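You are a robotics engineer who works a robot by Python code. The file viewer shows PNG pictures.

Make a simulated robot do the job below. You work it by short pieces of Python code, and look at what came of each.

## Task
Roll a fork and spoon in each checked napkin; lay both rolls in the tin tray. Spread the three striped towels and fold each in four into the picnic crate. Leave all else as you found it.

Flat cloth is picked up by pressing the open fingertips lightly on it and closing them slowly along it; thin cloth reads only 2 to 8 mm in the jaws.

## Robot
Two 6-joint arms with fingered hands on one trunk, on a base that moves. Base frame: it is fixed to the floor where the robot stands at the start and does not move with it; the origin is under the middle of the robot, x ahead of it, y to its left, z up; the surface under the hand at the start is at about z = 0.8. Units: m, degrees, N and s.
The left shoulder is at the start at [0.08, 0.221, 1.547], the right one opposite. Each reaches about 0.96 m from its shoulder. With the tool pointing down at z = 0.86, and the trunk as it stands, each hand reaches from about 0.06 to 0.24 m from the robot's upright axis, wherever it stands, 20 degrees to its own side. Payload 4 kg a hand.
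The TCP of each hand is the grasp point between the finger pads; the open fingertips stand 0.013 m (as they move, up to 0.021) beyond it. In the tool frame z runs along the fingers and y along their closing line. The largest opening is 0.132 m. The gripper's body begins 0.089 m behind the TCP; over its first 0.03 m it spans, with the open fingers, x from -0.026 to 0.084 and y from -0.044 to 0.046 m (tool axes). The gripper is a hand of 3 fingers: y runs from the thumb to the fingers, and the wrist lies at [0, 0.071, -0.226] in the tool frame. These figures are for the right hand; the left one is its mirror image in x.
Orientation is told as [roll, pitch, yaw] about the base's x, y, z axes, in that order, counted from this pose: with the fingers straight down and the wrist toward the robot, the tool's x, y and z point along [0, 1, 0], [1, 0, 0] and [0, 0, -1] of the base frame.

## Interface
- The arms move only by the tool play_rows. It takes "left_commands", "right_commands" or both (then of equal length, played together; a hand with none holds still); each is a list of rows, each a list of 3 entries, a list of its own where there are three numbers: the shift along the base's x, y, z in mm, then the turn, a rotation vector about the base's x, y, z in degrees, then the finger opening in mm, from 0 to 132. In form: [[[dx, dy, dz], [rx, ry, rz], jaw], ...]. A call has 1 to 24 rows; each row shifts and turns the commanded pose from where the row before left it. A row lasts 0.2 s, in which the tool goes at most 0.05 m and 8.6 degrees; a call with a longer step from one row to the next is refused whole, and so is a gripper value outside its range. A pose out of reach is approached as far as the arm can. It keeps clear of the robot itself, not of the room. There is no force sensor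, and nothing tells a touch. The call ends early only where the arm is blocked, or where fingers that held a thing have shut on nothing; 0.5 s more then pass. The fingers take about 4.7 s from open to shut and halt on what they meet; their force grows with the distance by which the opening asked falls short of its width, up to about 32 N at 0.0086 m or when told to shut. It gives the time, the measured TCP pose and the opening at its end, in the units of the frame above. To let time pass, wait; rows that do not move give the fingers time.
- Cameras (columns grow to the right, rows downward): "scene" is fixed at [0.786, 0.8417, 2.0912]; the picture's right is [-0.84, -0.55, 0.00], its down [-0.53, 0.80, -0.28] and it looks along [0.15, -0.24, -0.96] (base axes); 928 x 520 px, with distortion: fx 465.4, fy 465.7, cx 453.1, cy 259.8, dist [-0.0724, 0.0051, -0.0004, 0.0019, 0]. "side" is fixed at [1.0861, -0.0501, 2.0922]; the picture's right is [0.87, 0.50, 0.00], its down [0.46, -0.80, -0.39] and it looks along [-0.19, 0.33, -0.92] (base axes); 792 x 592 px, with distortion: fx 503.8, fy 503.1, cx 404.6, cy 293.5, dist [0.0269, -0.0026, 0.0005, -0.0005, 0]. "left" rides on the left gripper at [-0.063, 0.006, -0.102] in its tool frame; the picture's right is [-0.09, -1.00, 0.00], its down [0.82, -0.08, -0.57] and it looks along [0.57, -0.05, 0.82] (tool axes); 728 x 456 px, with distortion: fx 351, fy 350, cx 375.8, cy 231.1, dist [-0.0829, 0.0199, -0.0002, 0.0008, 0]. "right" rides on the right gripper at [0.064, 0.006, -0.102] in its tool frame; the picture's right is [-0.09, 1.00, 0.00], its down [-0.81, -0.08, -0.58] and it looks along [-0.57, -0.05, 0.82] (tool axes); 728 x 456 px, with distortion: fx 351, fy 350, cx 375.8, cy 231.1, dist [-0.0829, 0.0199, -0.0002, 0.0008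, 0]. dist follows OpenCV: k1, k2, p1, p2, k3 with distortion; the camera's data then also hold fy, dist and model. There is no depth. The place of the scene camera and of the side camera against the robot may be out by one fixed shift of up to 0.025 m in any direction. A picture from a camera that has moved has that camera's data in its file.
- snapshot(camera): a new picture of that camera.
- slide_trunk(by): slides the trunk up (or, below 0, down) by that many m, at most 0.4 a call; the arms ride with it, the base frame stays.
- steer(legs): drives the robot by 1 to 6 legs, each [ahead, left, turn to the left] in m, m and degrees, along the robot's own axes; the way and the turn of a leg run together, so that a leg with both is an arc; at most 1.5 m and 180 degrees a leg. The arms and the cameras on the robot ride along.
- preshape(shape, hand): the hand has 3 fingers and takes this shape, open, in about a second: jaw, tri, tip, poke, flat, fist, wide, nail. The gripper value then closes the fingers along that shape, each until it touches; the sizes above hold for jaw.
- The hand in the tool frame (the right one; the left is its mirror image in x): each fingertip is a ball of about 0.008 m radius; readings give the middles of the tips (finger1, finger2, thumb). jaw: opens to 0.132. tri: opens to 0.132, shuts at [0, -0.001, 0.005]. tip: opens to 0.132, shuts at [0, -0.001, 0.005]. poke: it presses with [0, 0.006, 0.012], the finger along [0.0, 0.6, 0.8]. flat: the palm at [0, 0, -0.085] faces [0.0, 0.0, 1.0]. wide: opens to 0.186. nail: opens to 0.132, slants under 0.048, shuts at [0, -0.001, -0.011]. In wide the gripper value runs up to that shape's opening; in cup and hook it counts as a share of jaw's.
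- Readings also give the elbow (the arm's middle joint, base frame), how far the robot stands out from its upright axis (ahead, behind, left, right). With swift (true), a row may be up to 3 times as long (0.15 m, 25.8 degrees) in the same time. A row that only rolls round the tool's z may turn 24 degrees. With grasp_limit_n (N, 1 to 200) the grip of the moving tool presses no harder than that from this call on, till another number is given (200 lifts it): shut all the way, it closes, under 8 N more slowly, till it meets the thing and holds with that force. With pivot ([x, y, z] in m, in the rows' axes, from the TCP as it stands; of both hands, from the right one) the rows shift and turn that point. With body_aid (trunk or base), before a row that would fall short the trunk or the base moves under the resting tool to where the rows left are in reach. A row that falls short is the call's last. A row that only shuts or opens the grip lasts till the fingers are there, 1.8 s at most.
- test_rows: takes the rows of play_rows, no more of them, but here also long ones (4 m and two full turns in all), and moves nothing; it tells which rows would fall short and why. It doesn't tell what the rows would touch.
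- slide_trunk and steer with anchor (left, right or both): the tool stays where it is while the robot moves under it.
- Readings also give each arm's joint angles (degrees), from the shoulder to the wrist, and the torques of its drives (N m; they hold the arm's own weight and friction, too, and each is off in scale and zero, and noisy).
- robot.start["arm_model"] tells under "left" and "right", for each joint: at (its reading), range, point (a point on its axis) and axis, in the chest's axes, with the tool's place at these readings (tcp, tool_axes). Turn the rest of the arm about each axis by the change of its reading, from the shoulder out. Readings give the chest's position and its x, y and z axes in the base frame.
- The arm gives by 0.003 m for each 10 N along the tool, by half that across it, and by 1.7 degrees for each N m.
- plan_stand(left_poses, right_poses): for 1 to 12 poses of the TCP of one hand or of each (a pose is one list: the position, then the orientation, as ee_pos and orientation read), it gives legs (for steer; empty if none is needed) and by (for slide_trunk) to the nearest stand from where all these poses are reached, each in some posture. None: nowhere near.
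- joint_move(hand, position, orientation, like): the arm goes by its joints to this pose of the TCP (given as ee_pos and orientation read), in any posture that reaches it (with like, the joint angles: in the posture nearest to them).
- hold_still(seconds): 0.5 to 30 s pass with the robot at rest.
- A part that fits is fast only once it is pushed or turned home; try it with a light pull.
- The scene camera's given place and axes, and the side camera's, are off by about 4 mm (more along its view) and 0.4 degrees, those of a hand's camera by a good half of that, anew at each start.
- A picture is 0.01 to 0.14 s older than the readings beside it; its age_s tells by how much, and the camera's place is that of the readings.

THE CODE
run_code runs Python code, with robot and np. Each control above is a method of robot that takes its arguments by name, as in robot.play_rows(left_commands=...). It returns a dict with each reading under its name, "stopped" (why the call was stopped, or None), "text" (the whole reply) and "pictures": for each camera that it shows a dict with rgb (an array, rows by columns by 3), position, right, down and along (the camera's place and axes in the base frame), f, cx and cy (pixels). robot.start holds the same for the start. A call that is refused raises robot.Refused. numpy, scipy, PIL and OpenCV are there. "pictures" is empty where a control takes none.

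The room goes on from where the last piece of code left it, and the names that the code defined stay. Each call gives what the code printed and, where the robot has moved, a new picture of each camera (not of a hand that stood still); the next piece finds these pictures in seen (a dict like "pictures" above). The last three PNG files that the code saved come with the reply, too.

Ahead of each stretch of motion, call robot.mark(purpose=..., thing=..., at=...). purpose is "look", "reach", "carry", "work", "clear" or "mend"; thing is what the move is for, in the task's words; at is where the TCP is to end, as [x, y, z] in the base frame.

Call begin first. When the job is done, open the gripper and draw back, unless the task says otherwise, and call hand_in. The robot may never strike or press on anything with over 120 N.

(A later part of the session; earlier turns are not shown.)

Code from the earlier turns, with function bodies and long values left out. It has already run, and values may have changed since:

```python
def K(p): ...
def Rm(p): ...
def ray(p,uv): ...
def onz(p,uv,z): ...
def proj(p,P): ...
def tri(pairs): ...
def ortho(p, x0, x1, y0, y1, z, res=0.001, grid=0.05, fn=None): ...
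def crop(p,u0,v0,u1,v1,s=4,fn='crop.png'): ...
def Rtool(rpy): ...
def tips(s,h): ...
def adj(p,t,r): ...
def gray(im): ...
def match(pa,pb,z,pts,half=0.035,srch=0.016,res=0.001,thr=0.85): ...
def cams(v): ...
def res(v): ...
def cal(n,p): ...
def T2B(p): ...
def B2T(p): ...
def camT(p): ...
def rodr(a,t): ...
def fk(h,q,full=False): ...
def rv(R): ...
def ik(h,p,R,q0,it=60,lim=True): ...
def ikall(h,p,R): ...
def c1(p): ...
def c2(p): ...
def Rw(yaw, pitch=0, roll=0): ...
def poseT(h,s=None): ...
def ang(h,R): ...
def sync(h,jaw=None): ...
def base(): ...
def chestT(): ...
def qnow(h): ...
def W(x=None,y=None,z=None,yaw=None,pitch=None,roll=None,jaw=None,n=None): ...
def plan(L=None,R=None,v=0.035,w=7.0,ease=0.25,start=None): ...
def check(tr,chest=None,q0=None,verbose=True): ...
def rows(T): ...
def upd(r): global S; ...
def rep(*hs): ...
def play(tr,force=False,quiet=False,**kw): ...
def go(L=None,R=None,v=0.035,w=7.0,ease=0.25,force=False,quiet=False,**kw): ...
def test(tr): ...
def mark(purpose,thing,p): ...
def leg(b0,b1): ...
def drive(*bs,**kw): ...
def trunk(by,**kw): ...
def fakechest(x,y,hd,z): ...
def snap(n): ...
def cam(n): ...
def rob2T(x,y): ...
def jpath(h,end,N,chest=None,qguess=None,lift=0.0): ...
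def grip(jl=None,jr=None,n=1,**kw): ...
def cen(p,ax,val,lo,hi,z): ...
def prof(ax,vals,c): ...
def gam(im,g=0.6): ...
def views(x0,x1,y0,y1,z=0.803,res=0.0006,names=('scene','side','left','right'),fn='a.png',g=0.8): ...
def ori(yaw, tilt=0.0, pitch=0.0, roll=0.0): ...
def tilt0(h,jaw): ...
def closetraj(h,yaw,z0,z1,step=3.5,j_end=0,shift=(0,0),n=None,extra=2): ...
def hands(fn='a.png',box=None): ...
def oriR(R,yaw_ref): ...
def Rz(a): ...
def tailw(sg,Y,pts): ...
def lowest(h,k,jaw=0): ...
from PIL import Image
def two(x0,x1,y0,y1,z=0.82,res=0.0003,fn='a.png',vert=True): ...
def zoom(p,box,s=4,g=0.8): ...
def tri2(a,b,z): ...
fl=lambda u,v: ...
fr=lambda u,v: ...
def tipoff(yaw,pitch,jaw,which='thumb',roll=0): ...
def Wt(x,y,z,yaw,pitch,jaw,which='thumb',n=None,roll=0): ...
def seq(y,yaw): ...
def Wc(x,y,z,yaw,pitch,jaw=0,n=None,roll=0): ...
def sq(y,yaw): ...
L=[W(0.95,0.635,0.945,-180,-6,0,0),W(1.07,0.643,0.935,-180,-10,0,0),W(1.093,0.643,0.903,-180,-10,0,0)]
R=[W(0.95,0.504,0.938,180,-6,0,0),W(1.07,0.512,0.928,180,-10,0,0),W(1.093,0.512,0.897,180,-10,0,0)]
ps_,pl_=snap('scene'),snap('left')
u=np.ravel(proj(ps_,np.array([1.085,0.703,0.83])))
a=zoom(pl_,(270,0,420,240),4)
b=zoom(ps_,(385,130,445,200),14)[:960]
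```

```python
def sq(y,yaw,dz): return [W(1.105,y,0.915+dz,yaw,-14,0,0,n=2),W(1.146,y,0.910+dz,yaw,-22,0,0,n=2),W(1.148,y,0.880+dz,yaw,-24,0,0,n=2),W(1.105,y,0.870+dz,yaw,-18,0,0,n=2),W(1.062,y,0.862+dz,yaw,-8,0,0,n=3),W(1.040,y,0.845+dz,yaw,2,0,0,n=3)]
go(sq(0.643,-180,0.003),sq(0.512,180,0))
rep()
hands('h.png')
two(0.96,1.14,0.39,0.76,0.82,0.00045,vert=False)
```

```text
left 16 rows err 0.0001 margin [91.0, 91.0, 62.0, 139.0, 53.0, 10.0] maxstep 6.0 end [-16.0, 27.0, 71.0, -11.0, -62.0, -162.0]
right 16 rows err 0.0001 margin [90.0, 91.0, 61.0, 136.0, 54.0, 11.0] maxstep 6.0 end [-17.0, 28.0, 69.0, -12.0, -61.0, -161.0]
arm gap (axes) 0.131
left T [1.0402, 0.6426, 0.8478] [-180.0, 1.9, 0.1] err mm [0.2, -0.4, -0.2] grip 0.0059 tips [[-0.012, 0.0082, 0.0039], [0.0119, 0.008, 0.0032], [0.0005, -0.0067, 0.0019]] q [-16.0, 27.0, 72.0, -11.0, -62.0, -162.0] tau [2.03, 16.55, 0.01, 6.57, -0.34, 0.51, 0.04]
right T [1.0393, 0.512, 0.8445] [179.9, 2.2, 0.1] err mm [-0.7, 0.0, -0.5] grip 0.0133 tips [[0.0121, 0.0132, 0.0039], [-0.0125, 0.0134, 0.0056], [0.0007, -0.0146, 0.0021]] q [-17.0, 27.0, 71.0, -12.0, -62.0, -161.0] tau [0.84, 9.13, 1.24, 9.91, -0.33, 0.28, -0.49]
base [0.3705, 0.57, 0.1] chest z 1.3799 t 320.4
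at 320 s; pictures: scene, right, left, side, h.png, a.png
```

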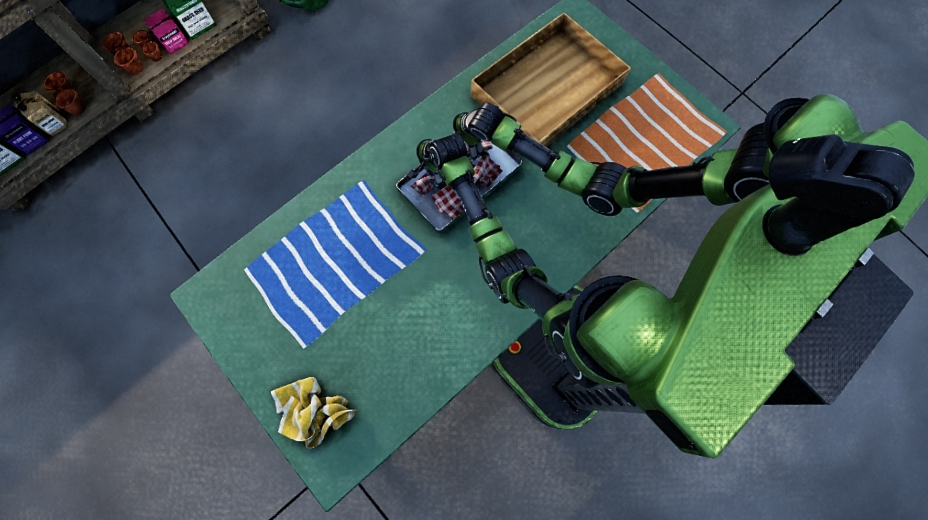

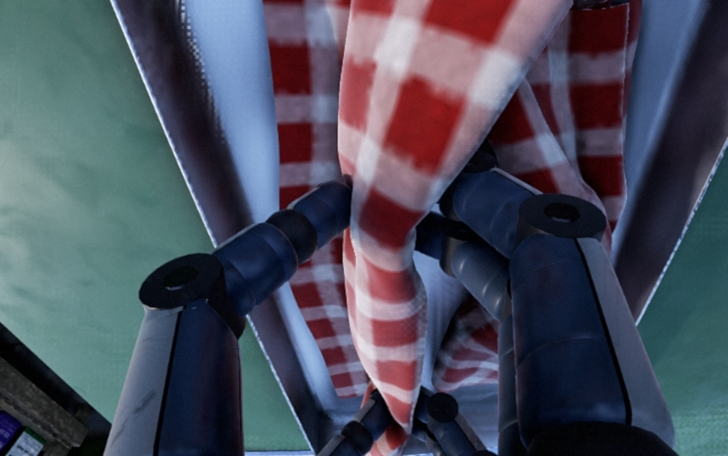

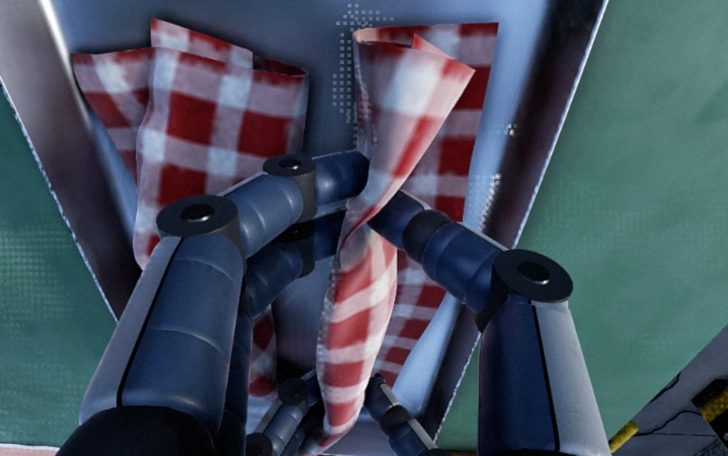

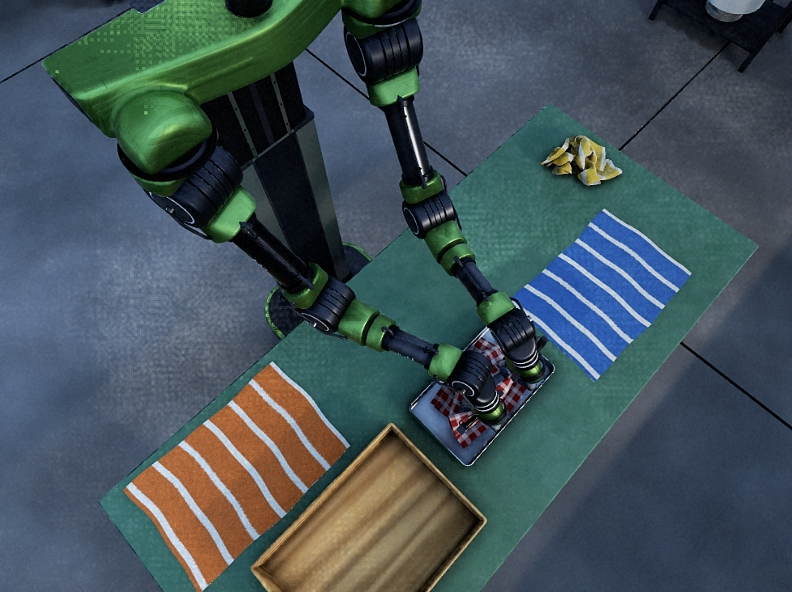

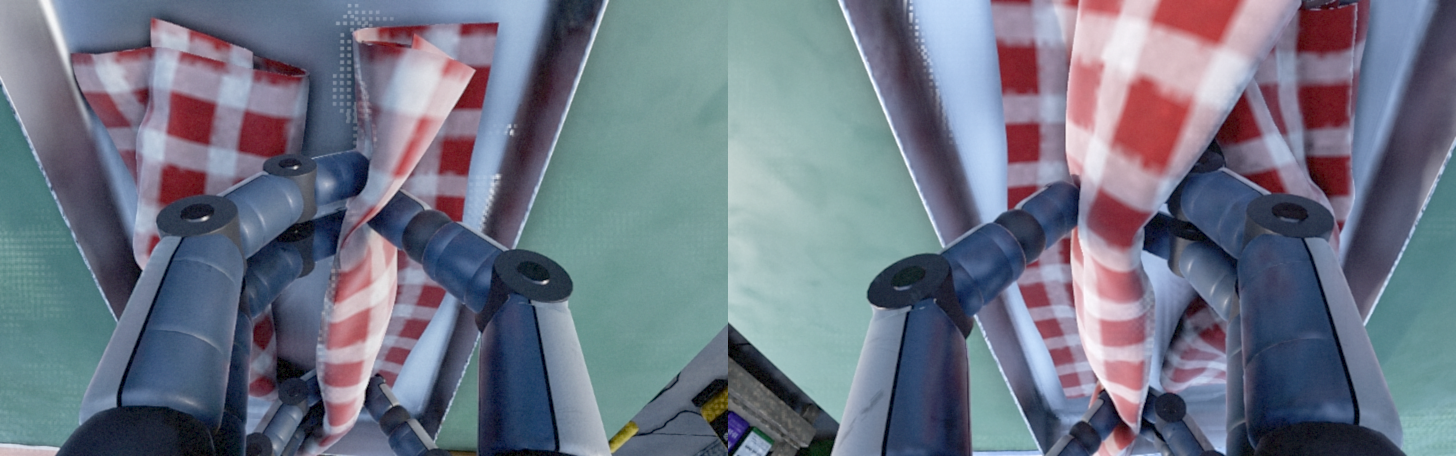

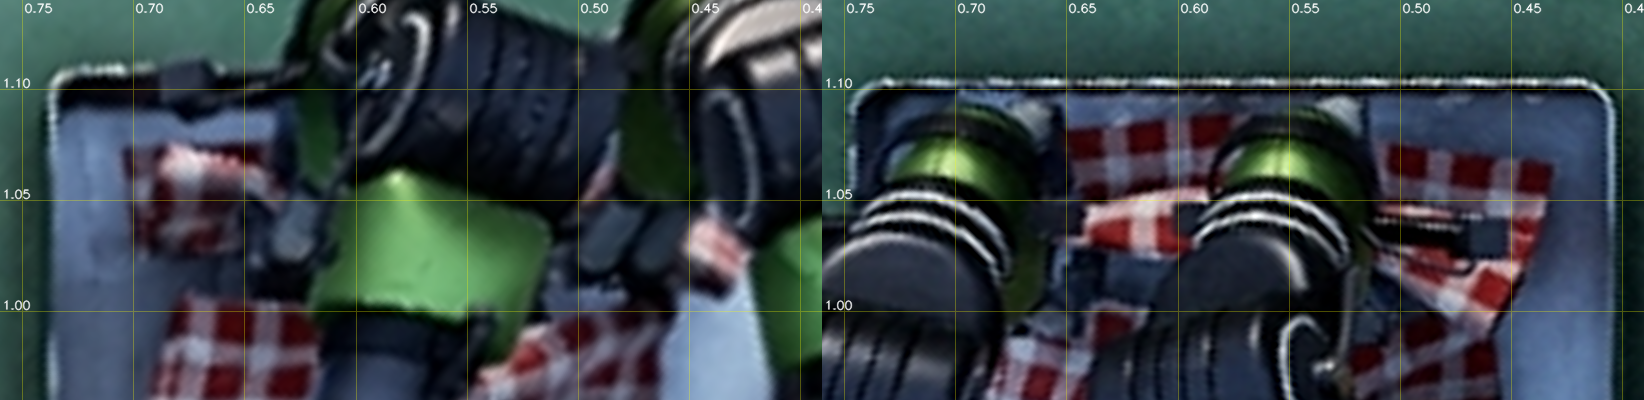

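```python
go([W(1.043,0.643,0.826,-180,8,0,0,n=3)],[W(1.041,0.512,0.822,180,8,0,0,n=3)],quiet=True)
rep()
mark('clear','checked napkin roll',(1.03,0.58,0.90))
L=[W(1.040,0.643,0.828,-180,5,0,26,n=4),W(jaw=26,n=1),W(1.050,0.643,0.845,-180,0,0,30,n=2),W(1.058,0.643,0.875,-180,-4,0,36,n=2),W(1.02,0.643,0.91,-180,-4,0,50,n=3)]
R=[W(1.038,0.512,0.825,180,5,0,34,n=4),W(jaw=34,n=1),W(1.050,0.512,0.845,180,0,0,38,n=2),W(1.060,0.512,0.875,180,-4,0,42,n=2),W(1.02,0.512,0.91,180,-4,0,50,n=3)]
go(L,R,ease=0.1,quiet=True)
rep()
hands('h.png')
two(0.89,1.12,0.39,0.76,0.82,0.00045,vert=False)
```

```text
left T [1.0446, 0.6418, 0.8306] [-180.1, 7.9, -0.1] err mm [1.6, -1.2, 4.6] grip 0.007 tips [[-0.012, 0.0082, 0.0039], [0.0118, 0.0088, 0.0033], [0.0011, -0.0053, 0.0006]] q [-15.0, 32.0, 62.0, -9.0, -62.0, -163.0] tau [1.55, 12.29, 0.05, 2.84, -0.03, 0.13, 0.01]
right T [1.0401, 0.5112, 0.8217] [180.0, 8.0, -0.2] err mm [-0.9, -0.8, -0.3] grip 0.0129 tips [[0.012, 0.0124, 0.0047], [-0.0111, 0.0125, 0.0036], [0.0007, -0.0146, 0.0021]] q [-16.0, 32.0, 60.0, -10.0, -62.0, -161.0] tau [-0.88, 10.67, 1.27, 9.5, -0.12, 0.49, -0.3]
base [0.3704, 0.57, 0.1] chest z 1.38 t 322.2
left T [1.0202, 0.6432, 0.9098] [-180.1, -3.7, -0.1] err mm [0.2, 0.2, -0.2] grip 0.0495 tips [[-0.0122, 0.0332, 0.0046], [0.0118, 0.0329, 0.0048], [-0.0004, -0.0341, 0.0037]] q [-17.0, 22.0, 89.0, -12.0, -69.0, -163.0] tau [1.61, 15.79, 0.31, 6.17, -0.04, 0.77, 0.15]
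right T [1.0194, 0.5123, 0.9101] [179.9, -3.7, 0.1] err mm [-0.6, 0.3, 0.1] grip 0.0491 tips [[0.012, 0.0331, 0.0044], [-0.0113, 0.0332, 0.0069], [0.0006, -0.0341, 0.0043]] q [-18.0, 22.0, 89.0, -14.0, -69.0, -161.0] tau [-0.08, 7.52, 2.78, 8.77, -0.13, 0.55, -0.37]
base [0.3705, 0.57, 0.1] chest z 1.3799 t 326.2
at 326 s; pictures: scene, right, left, side, h.png, a.png
```

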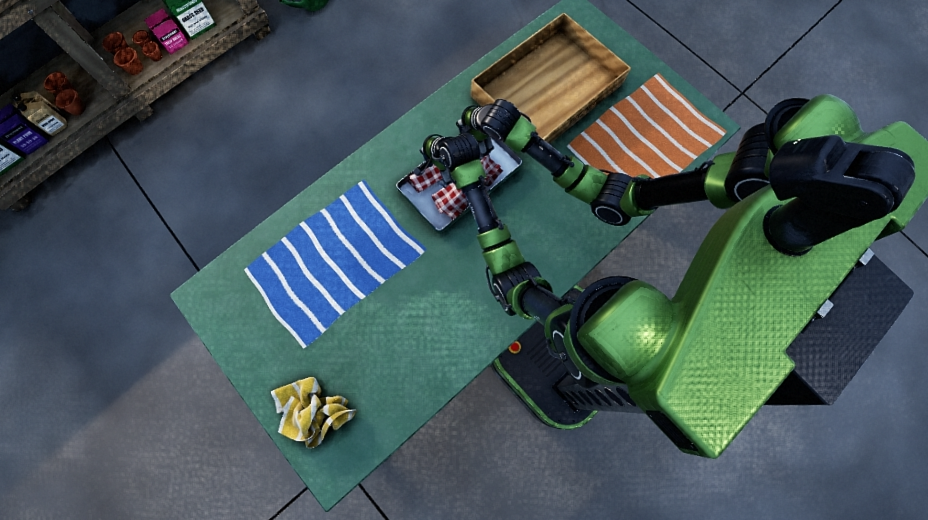

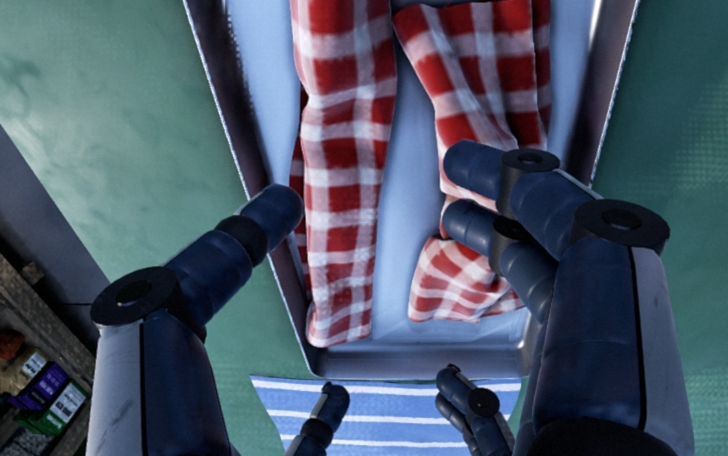

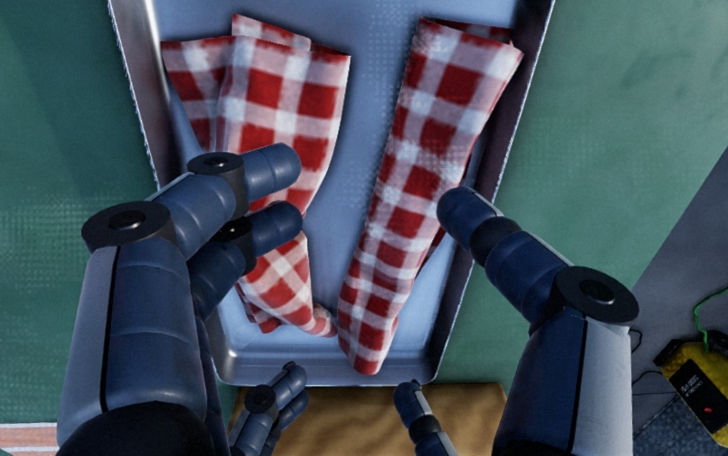

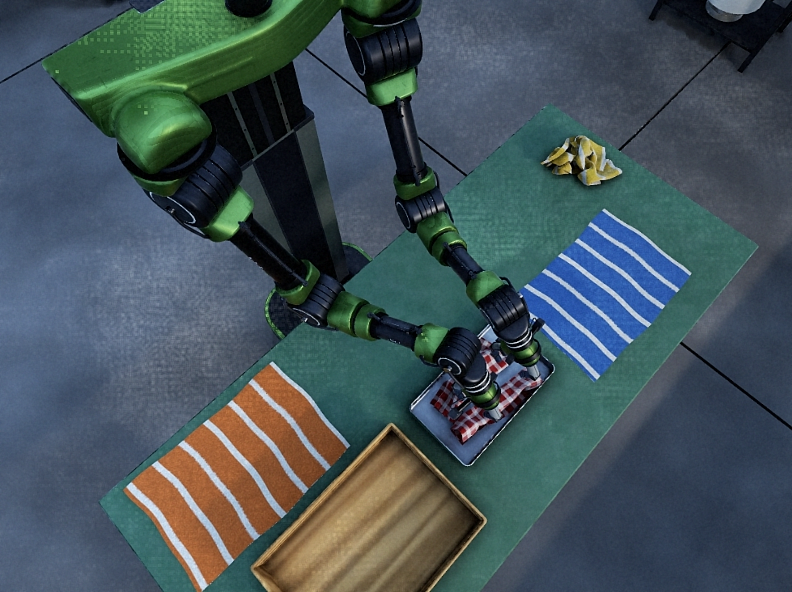

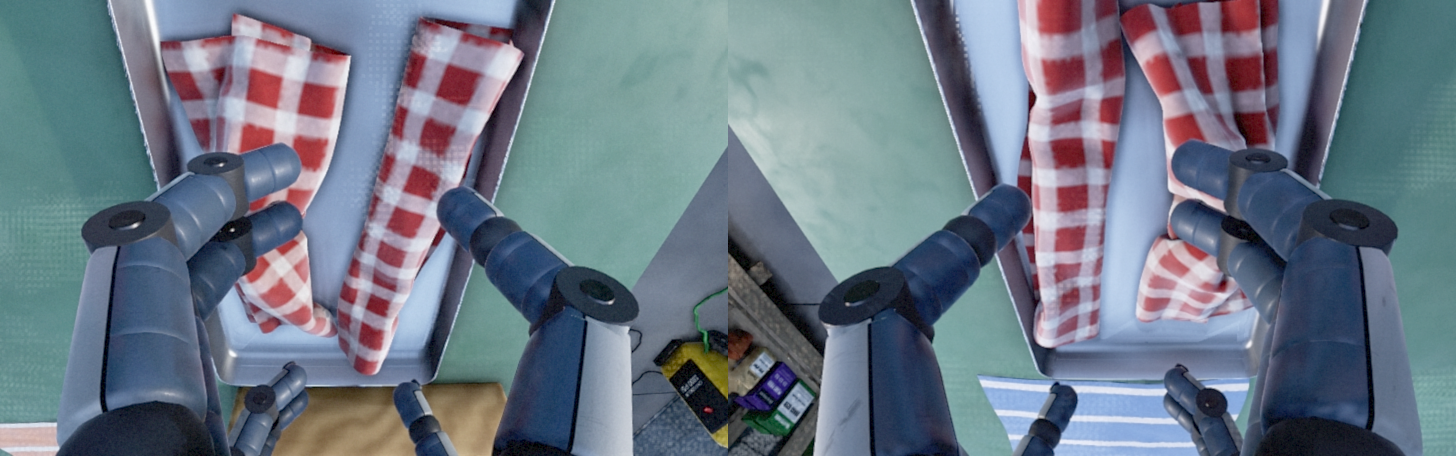

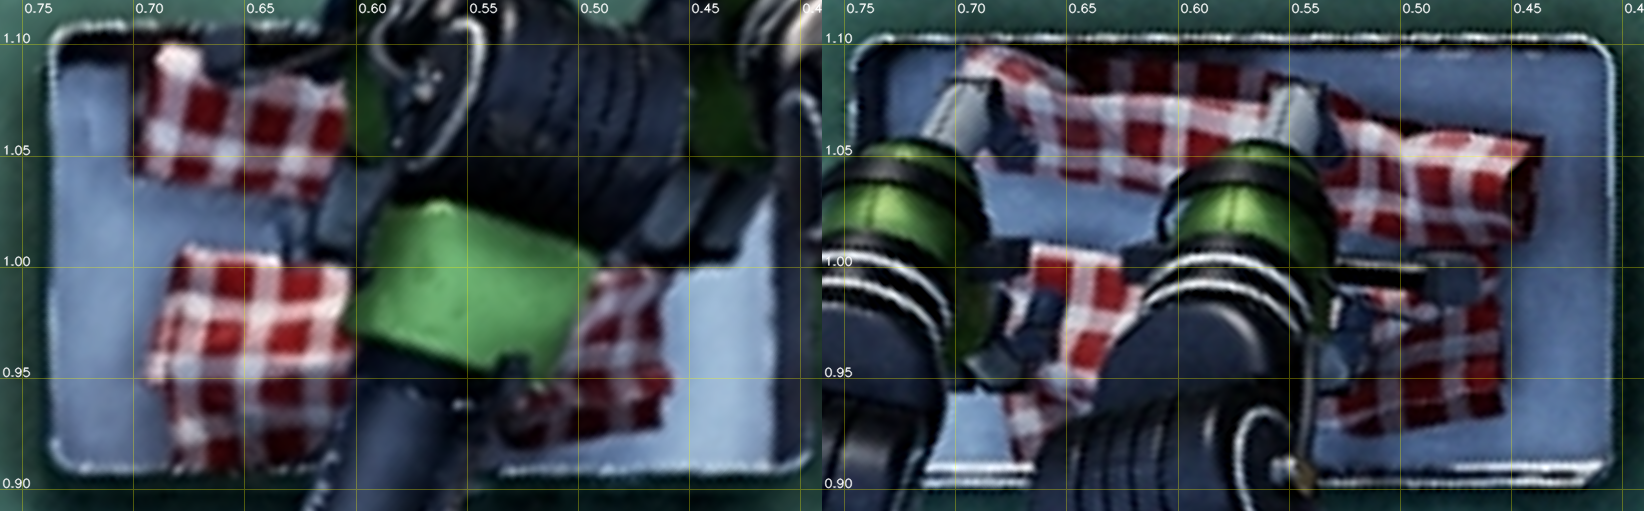

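```python
ims=[ortho(snap(n),0.89,1.04,0.43,0.72,0.825,0.00035) for n in ('left','right','scene','side')]
Image.fromarray(np.vstack([np.hstack(ims[:2]),np.hstack(ims[2:])])).save('a.png')
L=[W(0.93,0.70,0.94,-175,-8,0,40),W(0.86,0.72,0.95,-172,-8,0,40)]
R=[W(0.975,0.565,0.895,180,-4,0,38),W(0.963,0.573,0.865,180,-4,0,38)]
check(plan(L,R));
```

```text
left 7 rows err 0.0000 margin [90.0, 63.0, 20.0, 148.0, 36.0, 9.0] maxstep 8.0 end [-15.0, -3.0, 127.0, -16.0, -79.0, -160.0]
right 7 rows err 0.0001 margin [80.0, 83.0, 56.0, 143.0, 45.0, 11.0] maxstep 2.0 end [-27.0, 17.0, 89.0, -21.0, -66.0, -151.0]
arm gap (axes) 0.128
at 326 s; pictures: a.png
```

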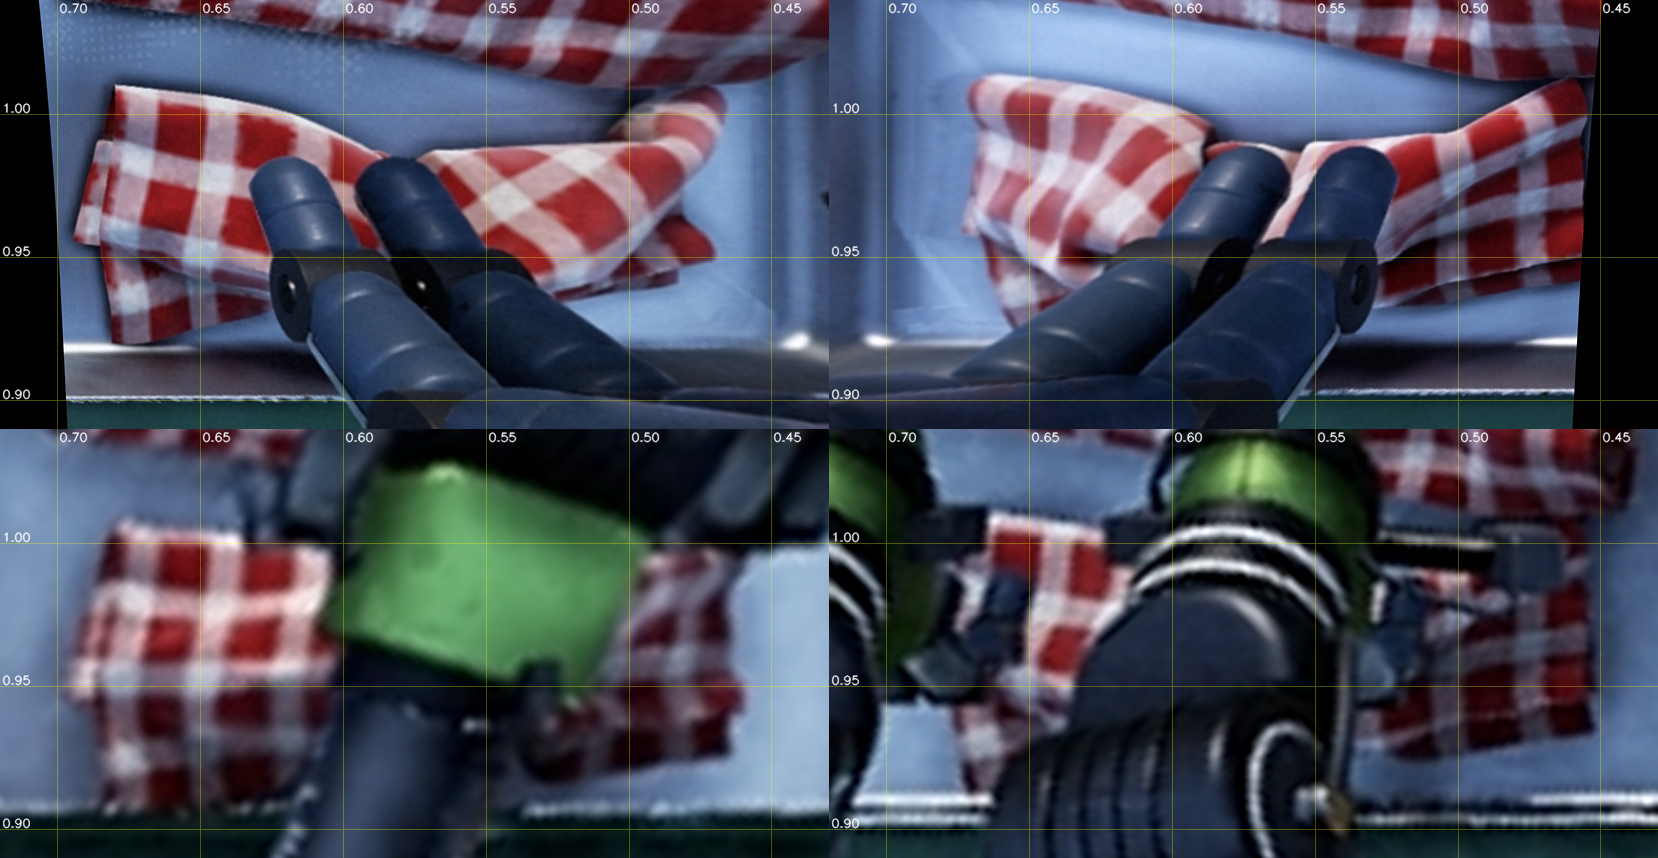

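```python
mark('mend','loose napkin roll (take it out to roll it again)',(0.966,0.573,0.822))
L=[W(0.96,0.70,0.94,-175,-8,0,40,n=3),W(0.89,0.72,0.95,-172,-8,0,40,n=3),W(0.885,0.72,0.95,n=2),W(n=3)]
R=[W(0.995,0.545,0.90,180,0,0,44,n=3),W(0.968,0.572,0.875,180,7,0,44,n=3),W(0.9665,0.573,0.845,180,8,0,44,n=2),W(0.9665,0.573,0.823,180,8,0,44,n=3)]
go(L,R)
rep()
hands('h.png')
```

```text
left 13 rows err 0.0000 margin [90.0, 67.0, 24.0, 149.0, 37.0, 9.0] maxstep 7.0 end [-14.0, 1.0, 123.0, -15.0, -78.0, -161.0]
right 13 rows err 0.0001 margin [82.0, 88.0, 59.0, 149.0, 40.0, 11.0] maxstep 2.0 end [-25.0, 24.0, 73.0, -14.0, -68.0, -153.0]
arm gap (axes) 0.131
left T [0.8853, 0.7208, 0.9498] [-172.0, -7.8, -0.2] err mm [0.3, 0.8, -0.2] grip 0.0398 tips [[-0.0117, 0.0272, 0.0047], [0.011, 0.0283, 0.0049], [-0.0004, -0.0288, 0.0043]] q [-14.0, 0.0, 124.0, -15.0, -78.0, -161.0] tau [1.32, 8.45, 0.32, 5.93, 0.02, 0.67, 0.08]
right T [0.9652, 0.573, 0.8231] [179.9, 8.1, 0.1] err mm [-1.3, 0.0, 0.1] grip 0.0445 tips [[0.0127, 0.03, 0.0046], [-0.012, 0.0298, 0.005], [0.0006, -0.0303, 0.004]] q [-25.0, 23.0, 75.0, -14.0, -69.0, -153.0] tau [0.11, 8.49, 0.97, 8.77, -0.07, 0.47, -0.28]
base [0.3704, 0.57, 0.1] chest z 1.3799 t 329.5
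at 330 s; pictures: scene, right, left, side, h.png
```

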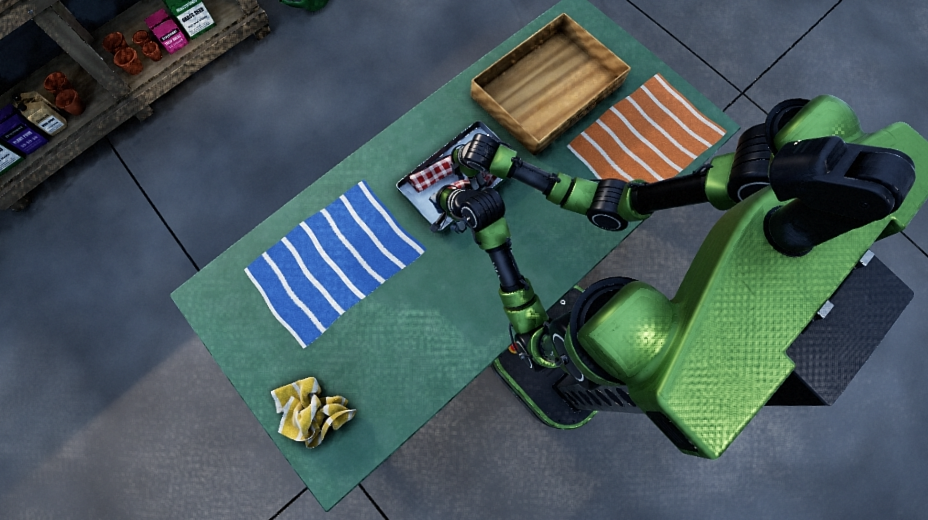

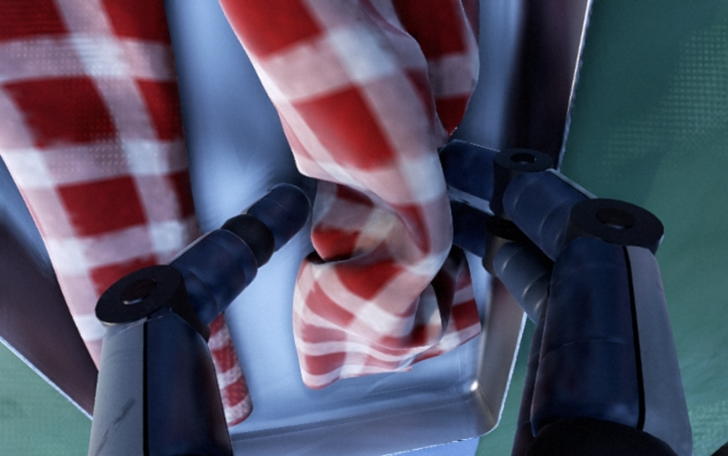

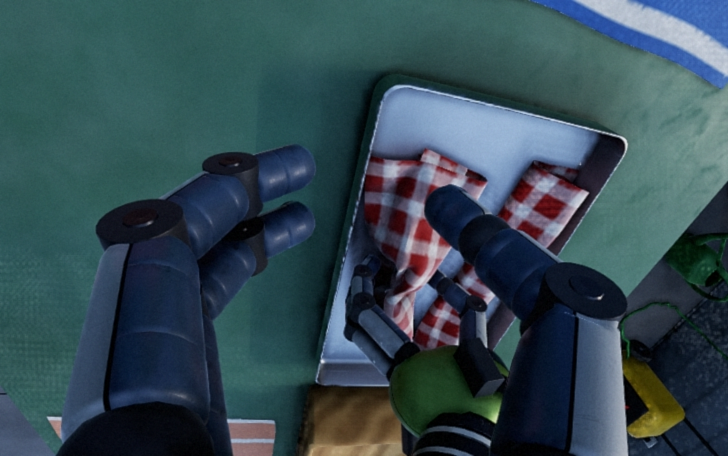

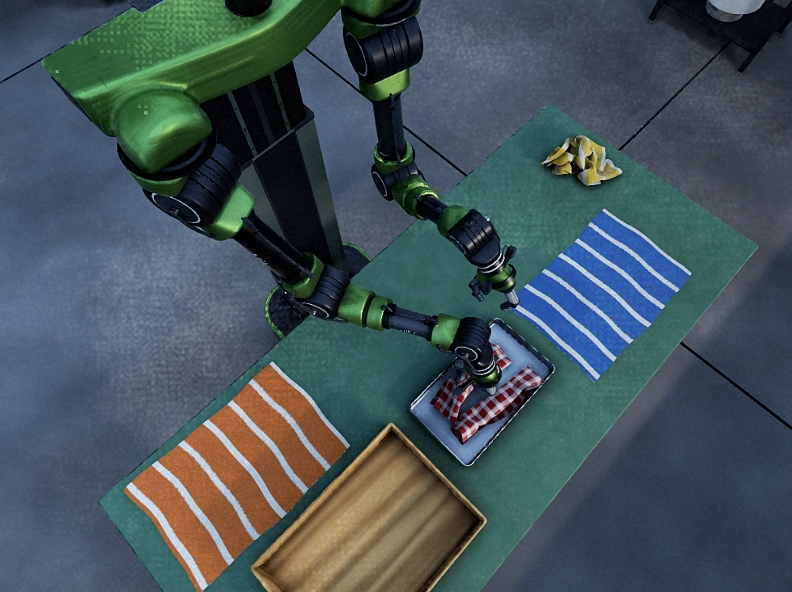

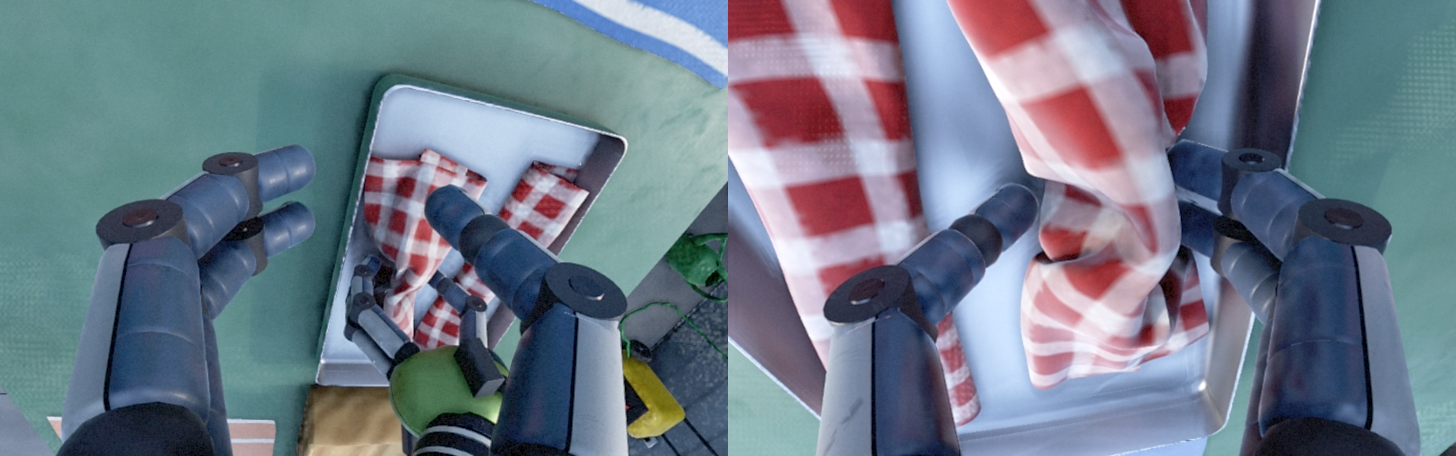

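```python
go(R=[W(0.968,0.573,0.821,180,6,0,30,n=3),W(0.968,0.573,0.8172,180,1.5,0,14,n=3),W(0.968,0.573,0.8168,180,1,0,0,n=3),W(jaw=0,n=1)],ease=0,quiet=True,grasp_limit_n=11)
rep()
go(R=[W(0.965,0.573,0.85,180,0,0,0,n=4),W(0.96,0.57,0.885,180,0,0,0,n=3)],quiet=True)
rep()
hands('h.png')
```

```text
left T [0.8852, 0.7204, 0.9494] [-172.0, -7.8, -0.2] err mm [0.2, 0.4, -0.6] grip 0.0398 tips [[-0.0117, 0.0272, 0.0047], [0.011, 0.0283, 0.0049], [-0.0004, -0.0288, 0.0043]] q [-14.0, 0.0, 124.0, -15.0, -78.0, -161.0] tau [0.79, 7.36, -0.08, 5.95, -0.09, 0.77, 0.17]
right T [0.9671, 0.5735, 0.8196] [180.0, 1.2, 0.1] err mm [-0.9, 0.5, 2.8] grip 0.0 tips [[0.0109, 0.0079, 0.0064], [-0.0116, 0.0085, 0.0063], [0.0006, -0.011, 0.0047]] q [-26.0, 19.0, 79.0, -18.0, -63.0, -150.0] tau [-0.97, 3.85, 0.82, 7.28, -0.01, 0.25, -0.25]
base [0.3704, 0.57, 0.1] chest z 1.3799 t 332.0
left T [0.8852, 0.7203, 0.9494] [-172.0, -7.8, -0.2] err mm [0.2, 0.3, -0.6] grip 0.0398 tips [[-0.0117, 0.0272, 0.0047], [0.011, 0.0283, 0.0049], [-0.0004, -0.0288, 0.0043]] q [-14.0, 0.0, 124.0, -15.0, -78.0, -161.0] tau [1.65, 8.61, -0.41, 5.76, -0.03, 0.73, 0.1]
right T [0.959, 0.57, 0.8845] [179.9, 0.1, -0.2] err mm [-1.0, 0.0, -0.5] grip 0.0 tips [[0.0116, 0.0088, 0.0055], [-0.0116, 0.0085, 0.0063], [0.0, -0.0106, 0.004]] q [-27.0, 18.0, 91.0, -18.0, -73.0, -154.0] tau [-0.63, 9.26, 1.45, 10.97, -0.12, 0.44, -0.47]
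base [0.3704, 0.57, 0.1] chest z 1.3799 t 334.2
at 335 s; pictures: scene, right, side, h.png
```

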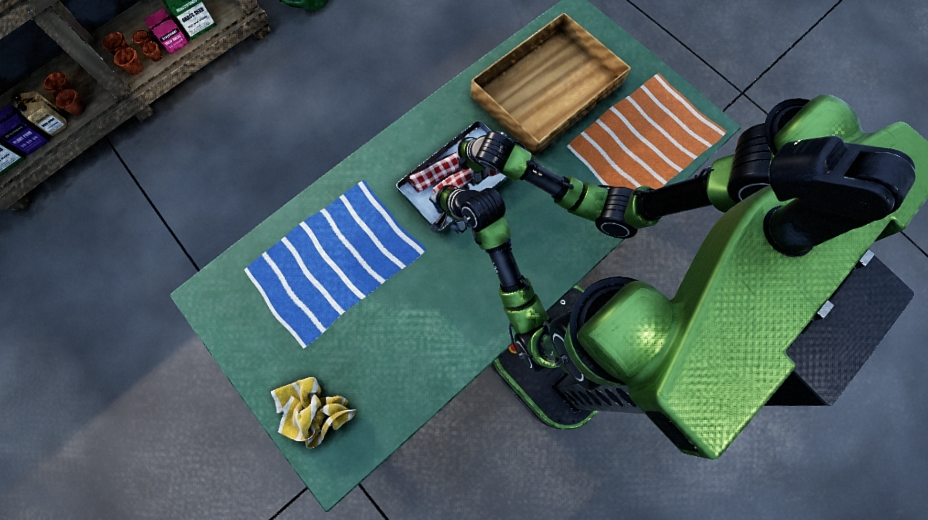

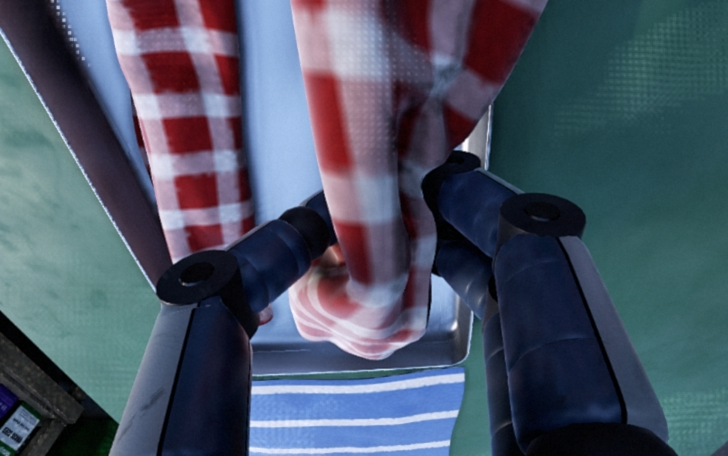

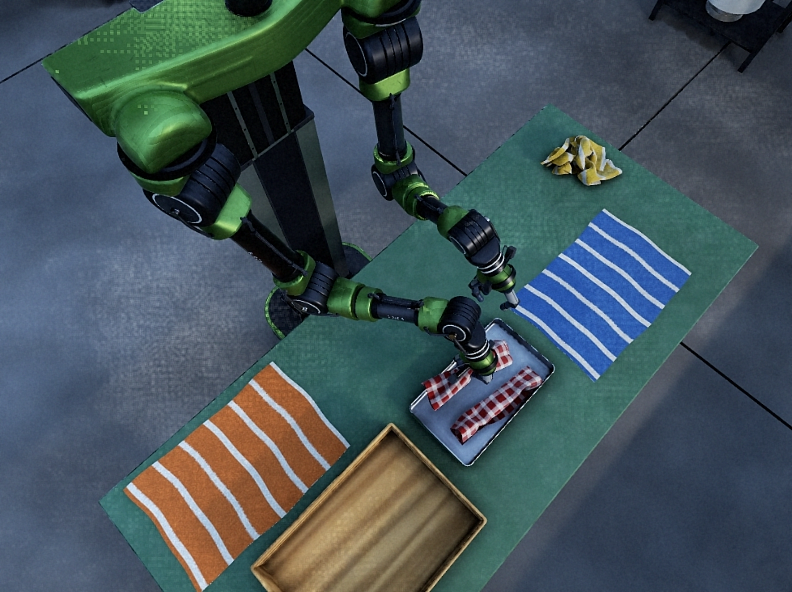

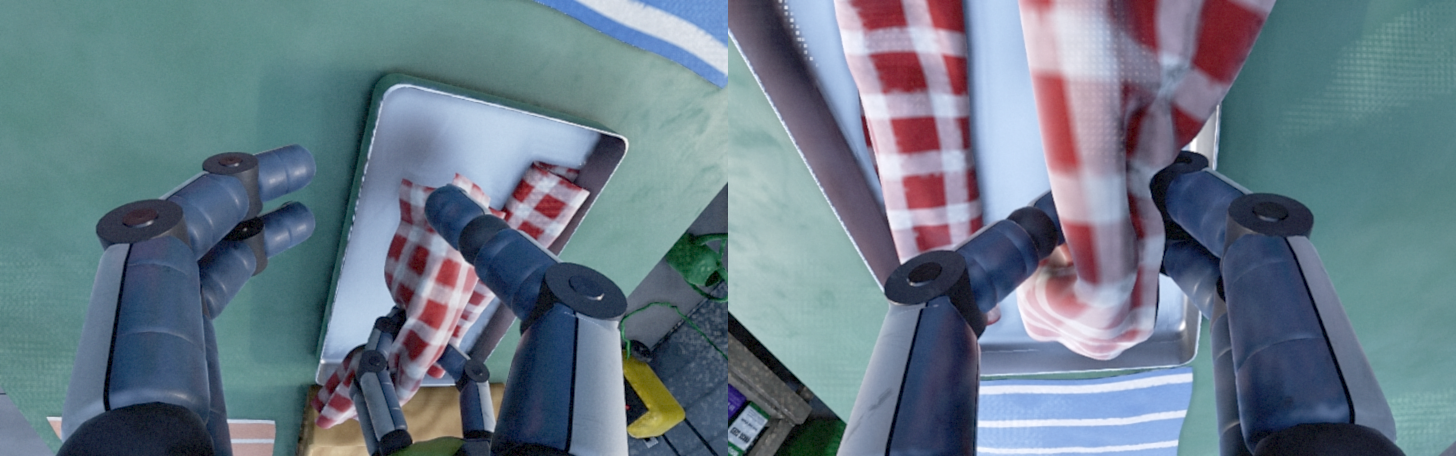

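```python
pl_,pd_,ps_=snap('left'),snap('side'),snap('scene')
a=zoom(pl_,(300,160,520,440),4); b=zoom(pd_,(410,325,530,465),8)
Image.fromarray(np.hstack([a,b])).save('a.png')
print(tri([(pl_,(458,174)),(pd_,(504,341))]))
print(tri([(pl_,(316,424)),(pd_,(423,384))]))
```

```text
(array([0.96338479, 0.69534042, 0.84847582]), [0.0007959426035936812, 0.0007959426035934276])
(array([0.89941812, 0.46008876, 0.90218622]), [0.0007864746218870943, 0.0007864746218870634])
at 335 s; pictures: a.png
```

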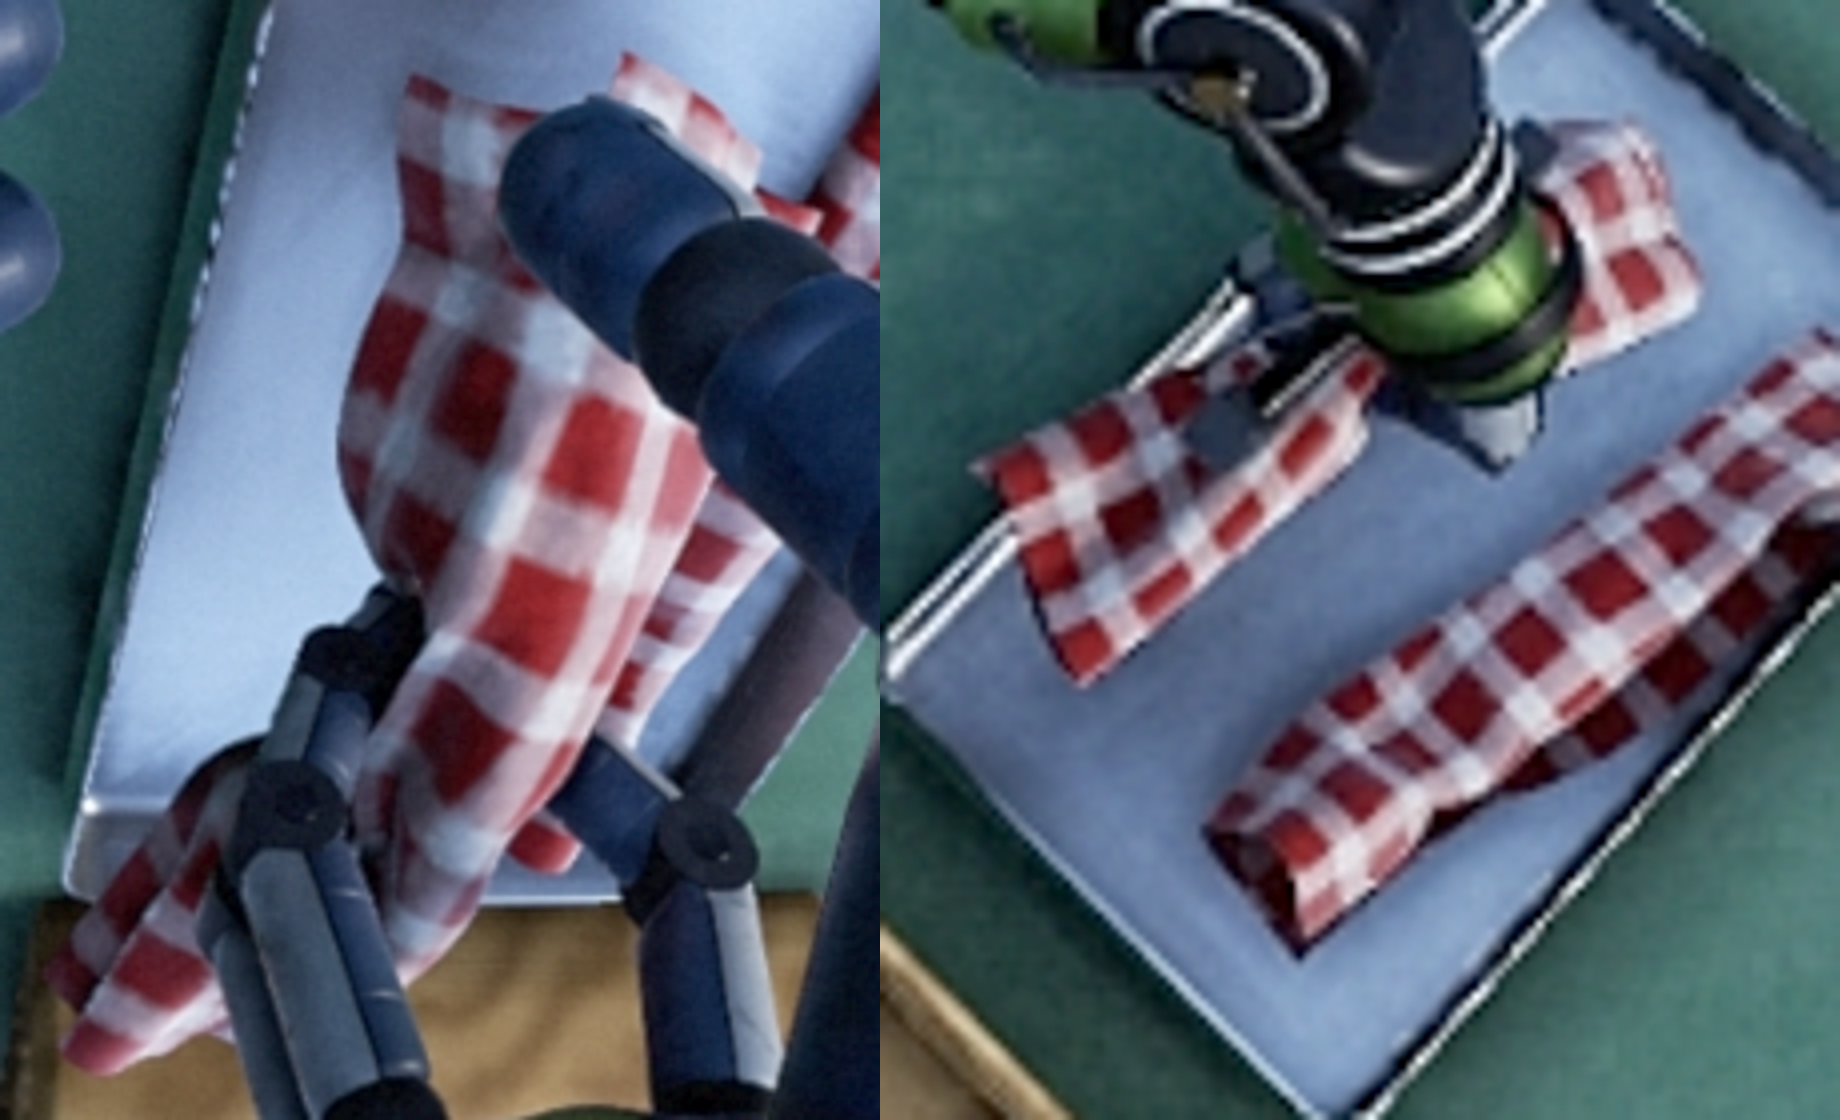

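```python
go(R=[W(0.958,0.57,0.912,180,0,0,0,n=3)],quiet=True)
drive((0.185,0.47,0))
rep()
go(R=[W(0.785,0.47,0.875,180,3,0,0,n=3),W(0.815,0.47,0.84,180,8,0,0,n=3),W(0.832,0.47,0.821,180,8,0,0,n=3)])
go(R=[W(0.830,0.47,0.8235,180,6,0,40,n=5),W(jaw=44,n=2),W(0.828,0.47,0.86,180,2,0,46,n=3),W(0.79,0.40,0.90,178,-3,0,42,n=4)],ease=0.1,quiet=True)
rep()
ims=[ortho(snap(n),0.74,0.90,0.32,0.62,0.812,0.00035) for n in ('left','right','scene','side')]
Image.fromarray(np.vstack([np.hstack(ims[:2]),np.hstack(ims[2:])])).save('a.png')
```

```text
left T [0.7029, 0.6178, 0.9494] [-172.2, -7.8, -0.1] err mm [0.0, 0.0, 0.0] grip 0.0398 tips [[-0.0117, 0.0272, 0.0047], [0.011, 0.0283, 0.0049], [-0.0004, -0.0288, 0.0043]] q [-14.0, 0.0, 124.0, -15.0, -78.0, -161.0] tau [2.14, 8.39, 0.04, 5.95, -0.08, 0.82, 0.11]
right T [0.7742, 0.4669, 0.912] [179.7, 0.2, -0.2] err mm [0.0, 0.0, 0.0] grip 0.0 tips [[0.0116, 0.0088, 0.0055], [-0.0116, 0.0085, 0.0063], [0.0, -0.0106, 0.004]] q [-27.0, 19.0, 94.0, -17.0, -77.0, -155.0] tau [-0.31, 8.23, 0.4, 9.13, -0.31, 0.56, -0.37]
base [0.1862, 0.4719, -0.2] chest z 1.3799 t 343.5
right 11 rows err 0.0000 margin [81.0, 86.0, 54.0, 147.0, 38.0, 17.0] maxstep 6.0 end [-23.0, 32.0, 59.0, -13.0, -62.0, -154.0]
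left T [0.7031, 0.6177, 0.9495] [-172.2, -7.8, -0.1] err mm [0.2, -0.0, 0.1] grip 0.0398 tips [[-0.0117, 0.0272, 0.0047], [0.011, 0.0283, 0.0049], [-0.0004, -0.0288, 0.0043]] q [-14.0, 0.0, 124.0, -15.0, -78.0, -161.0] tau [0.94, 9.56, -0.24, 5.75, -0.11, 0.71, 0.15]
right T [0.7897, 0.3998, 0.8997] [178.0, -3.2, -0.0] err mm [-0.3, -0.2, -0.3] grip 0.0417 tips [[0.0112, 0.0284, 0.0054], [-0.0121, 0.0289, 0.0057], [0.0004, -0.031, 0.0039]] q [-19.0, 15.0, 97.0, -15.0, -72.0, -159.0] tau [-0.23, 6.0, 0.91, 8.73, -0.27, 0.48, -0.39]
base [0.1865, 0.472, -0.2] chest z 1.3799 t 350.6
at 351 s; pictures: scene, right, left, side, a.png
```

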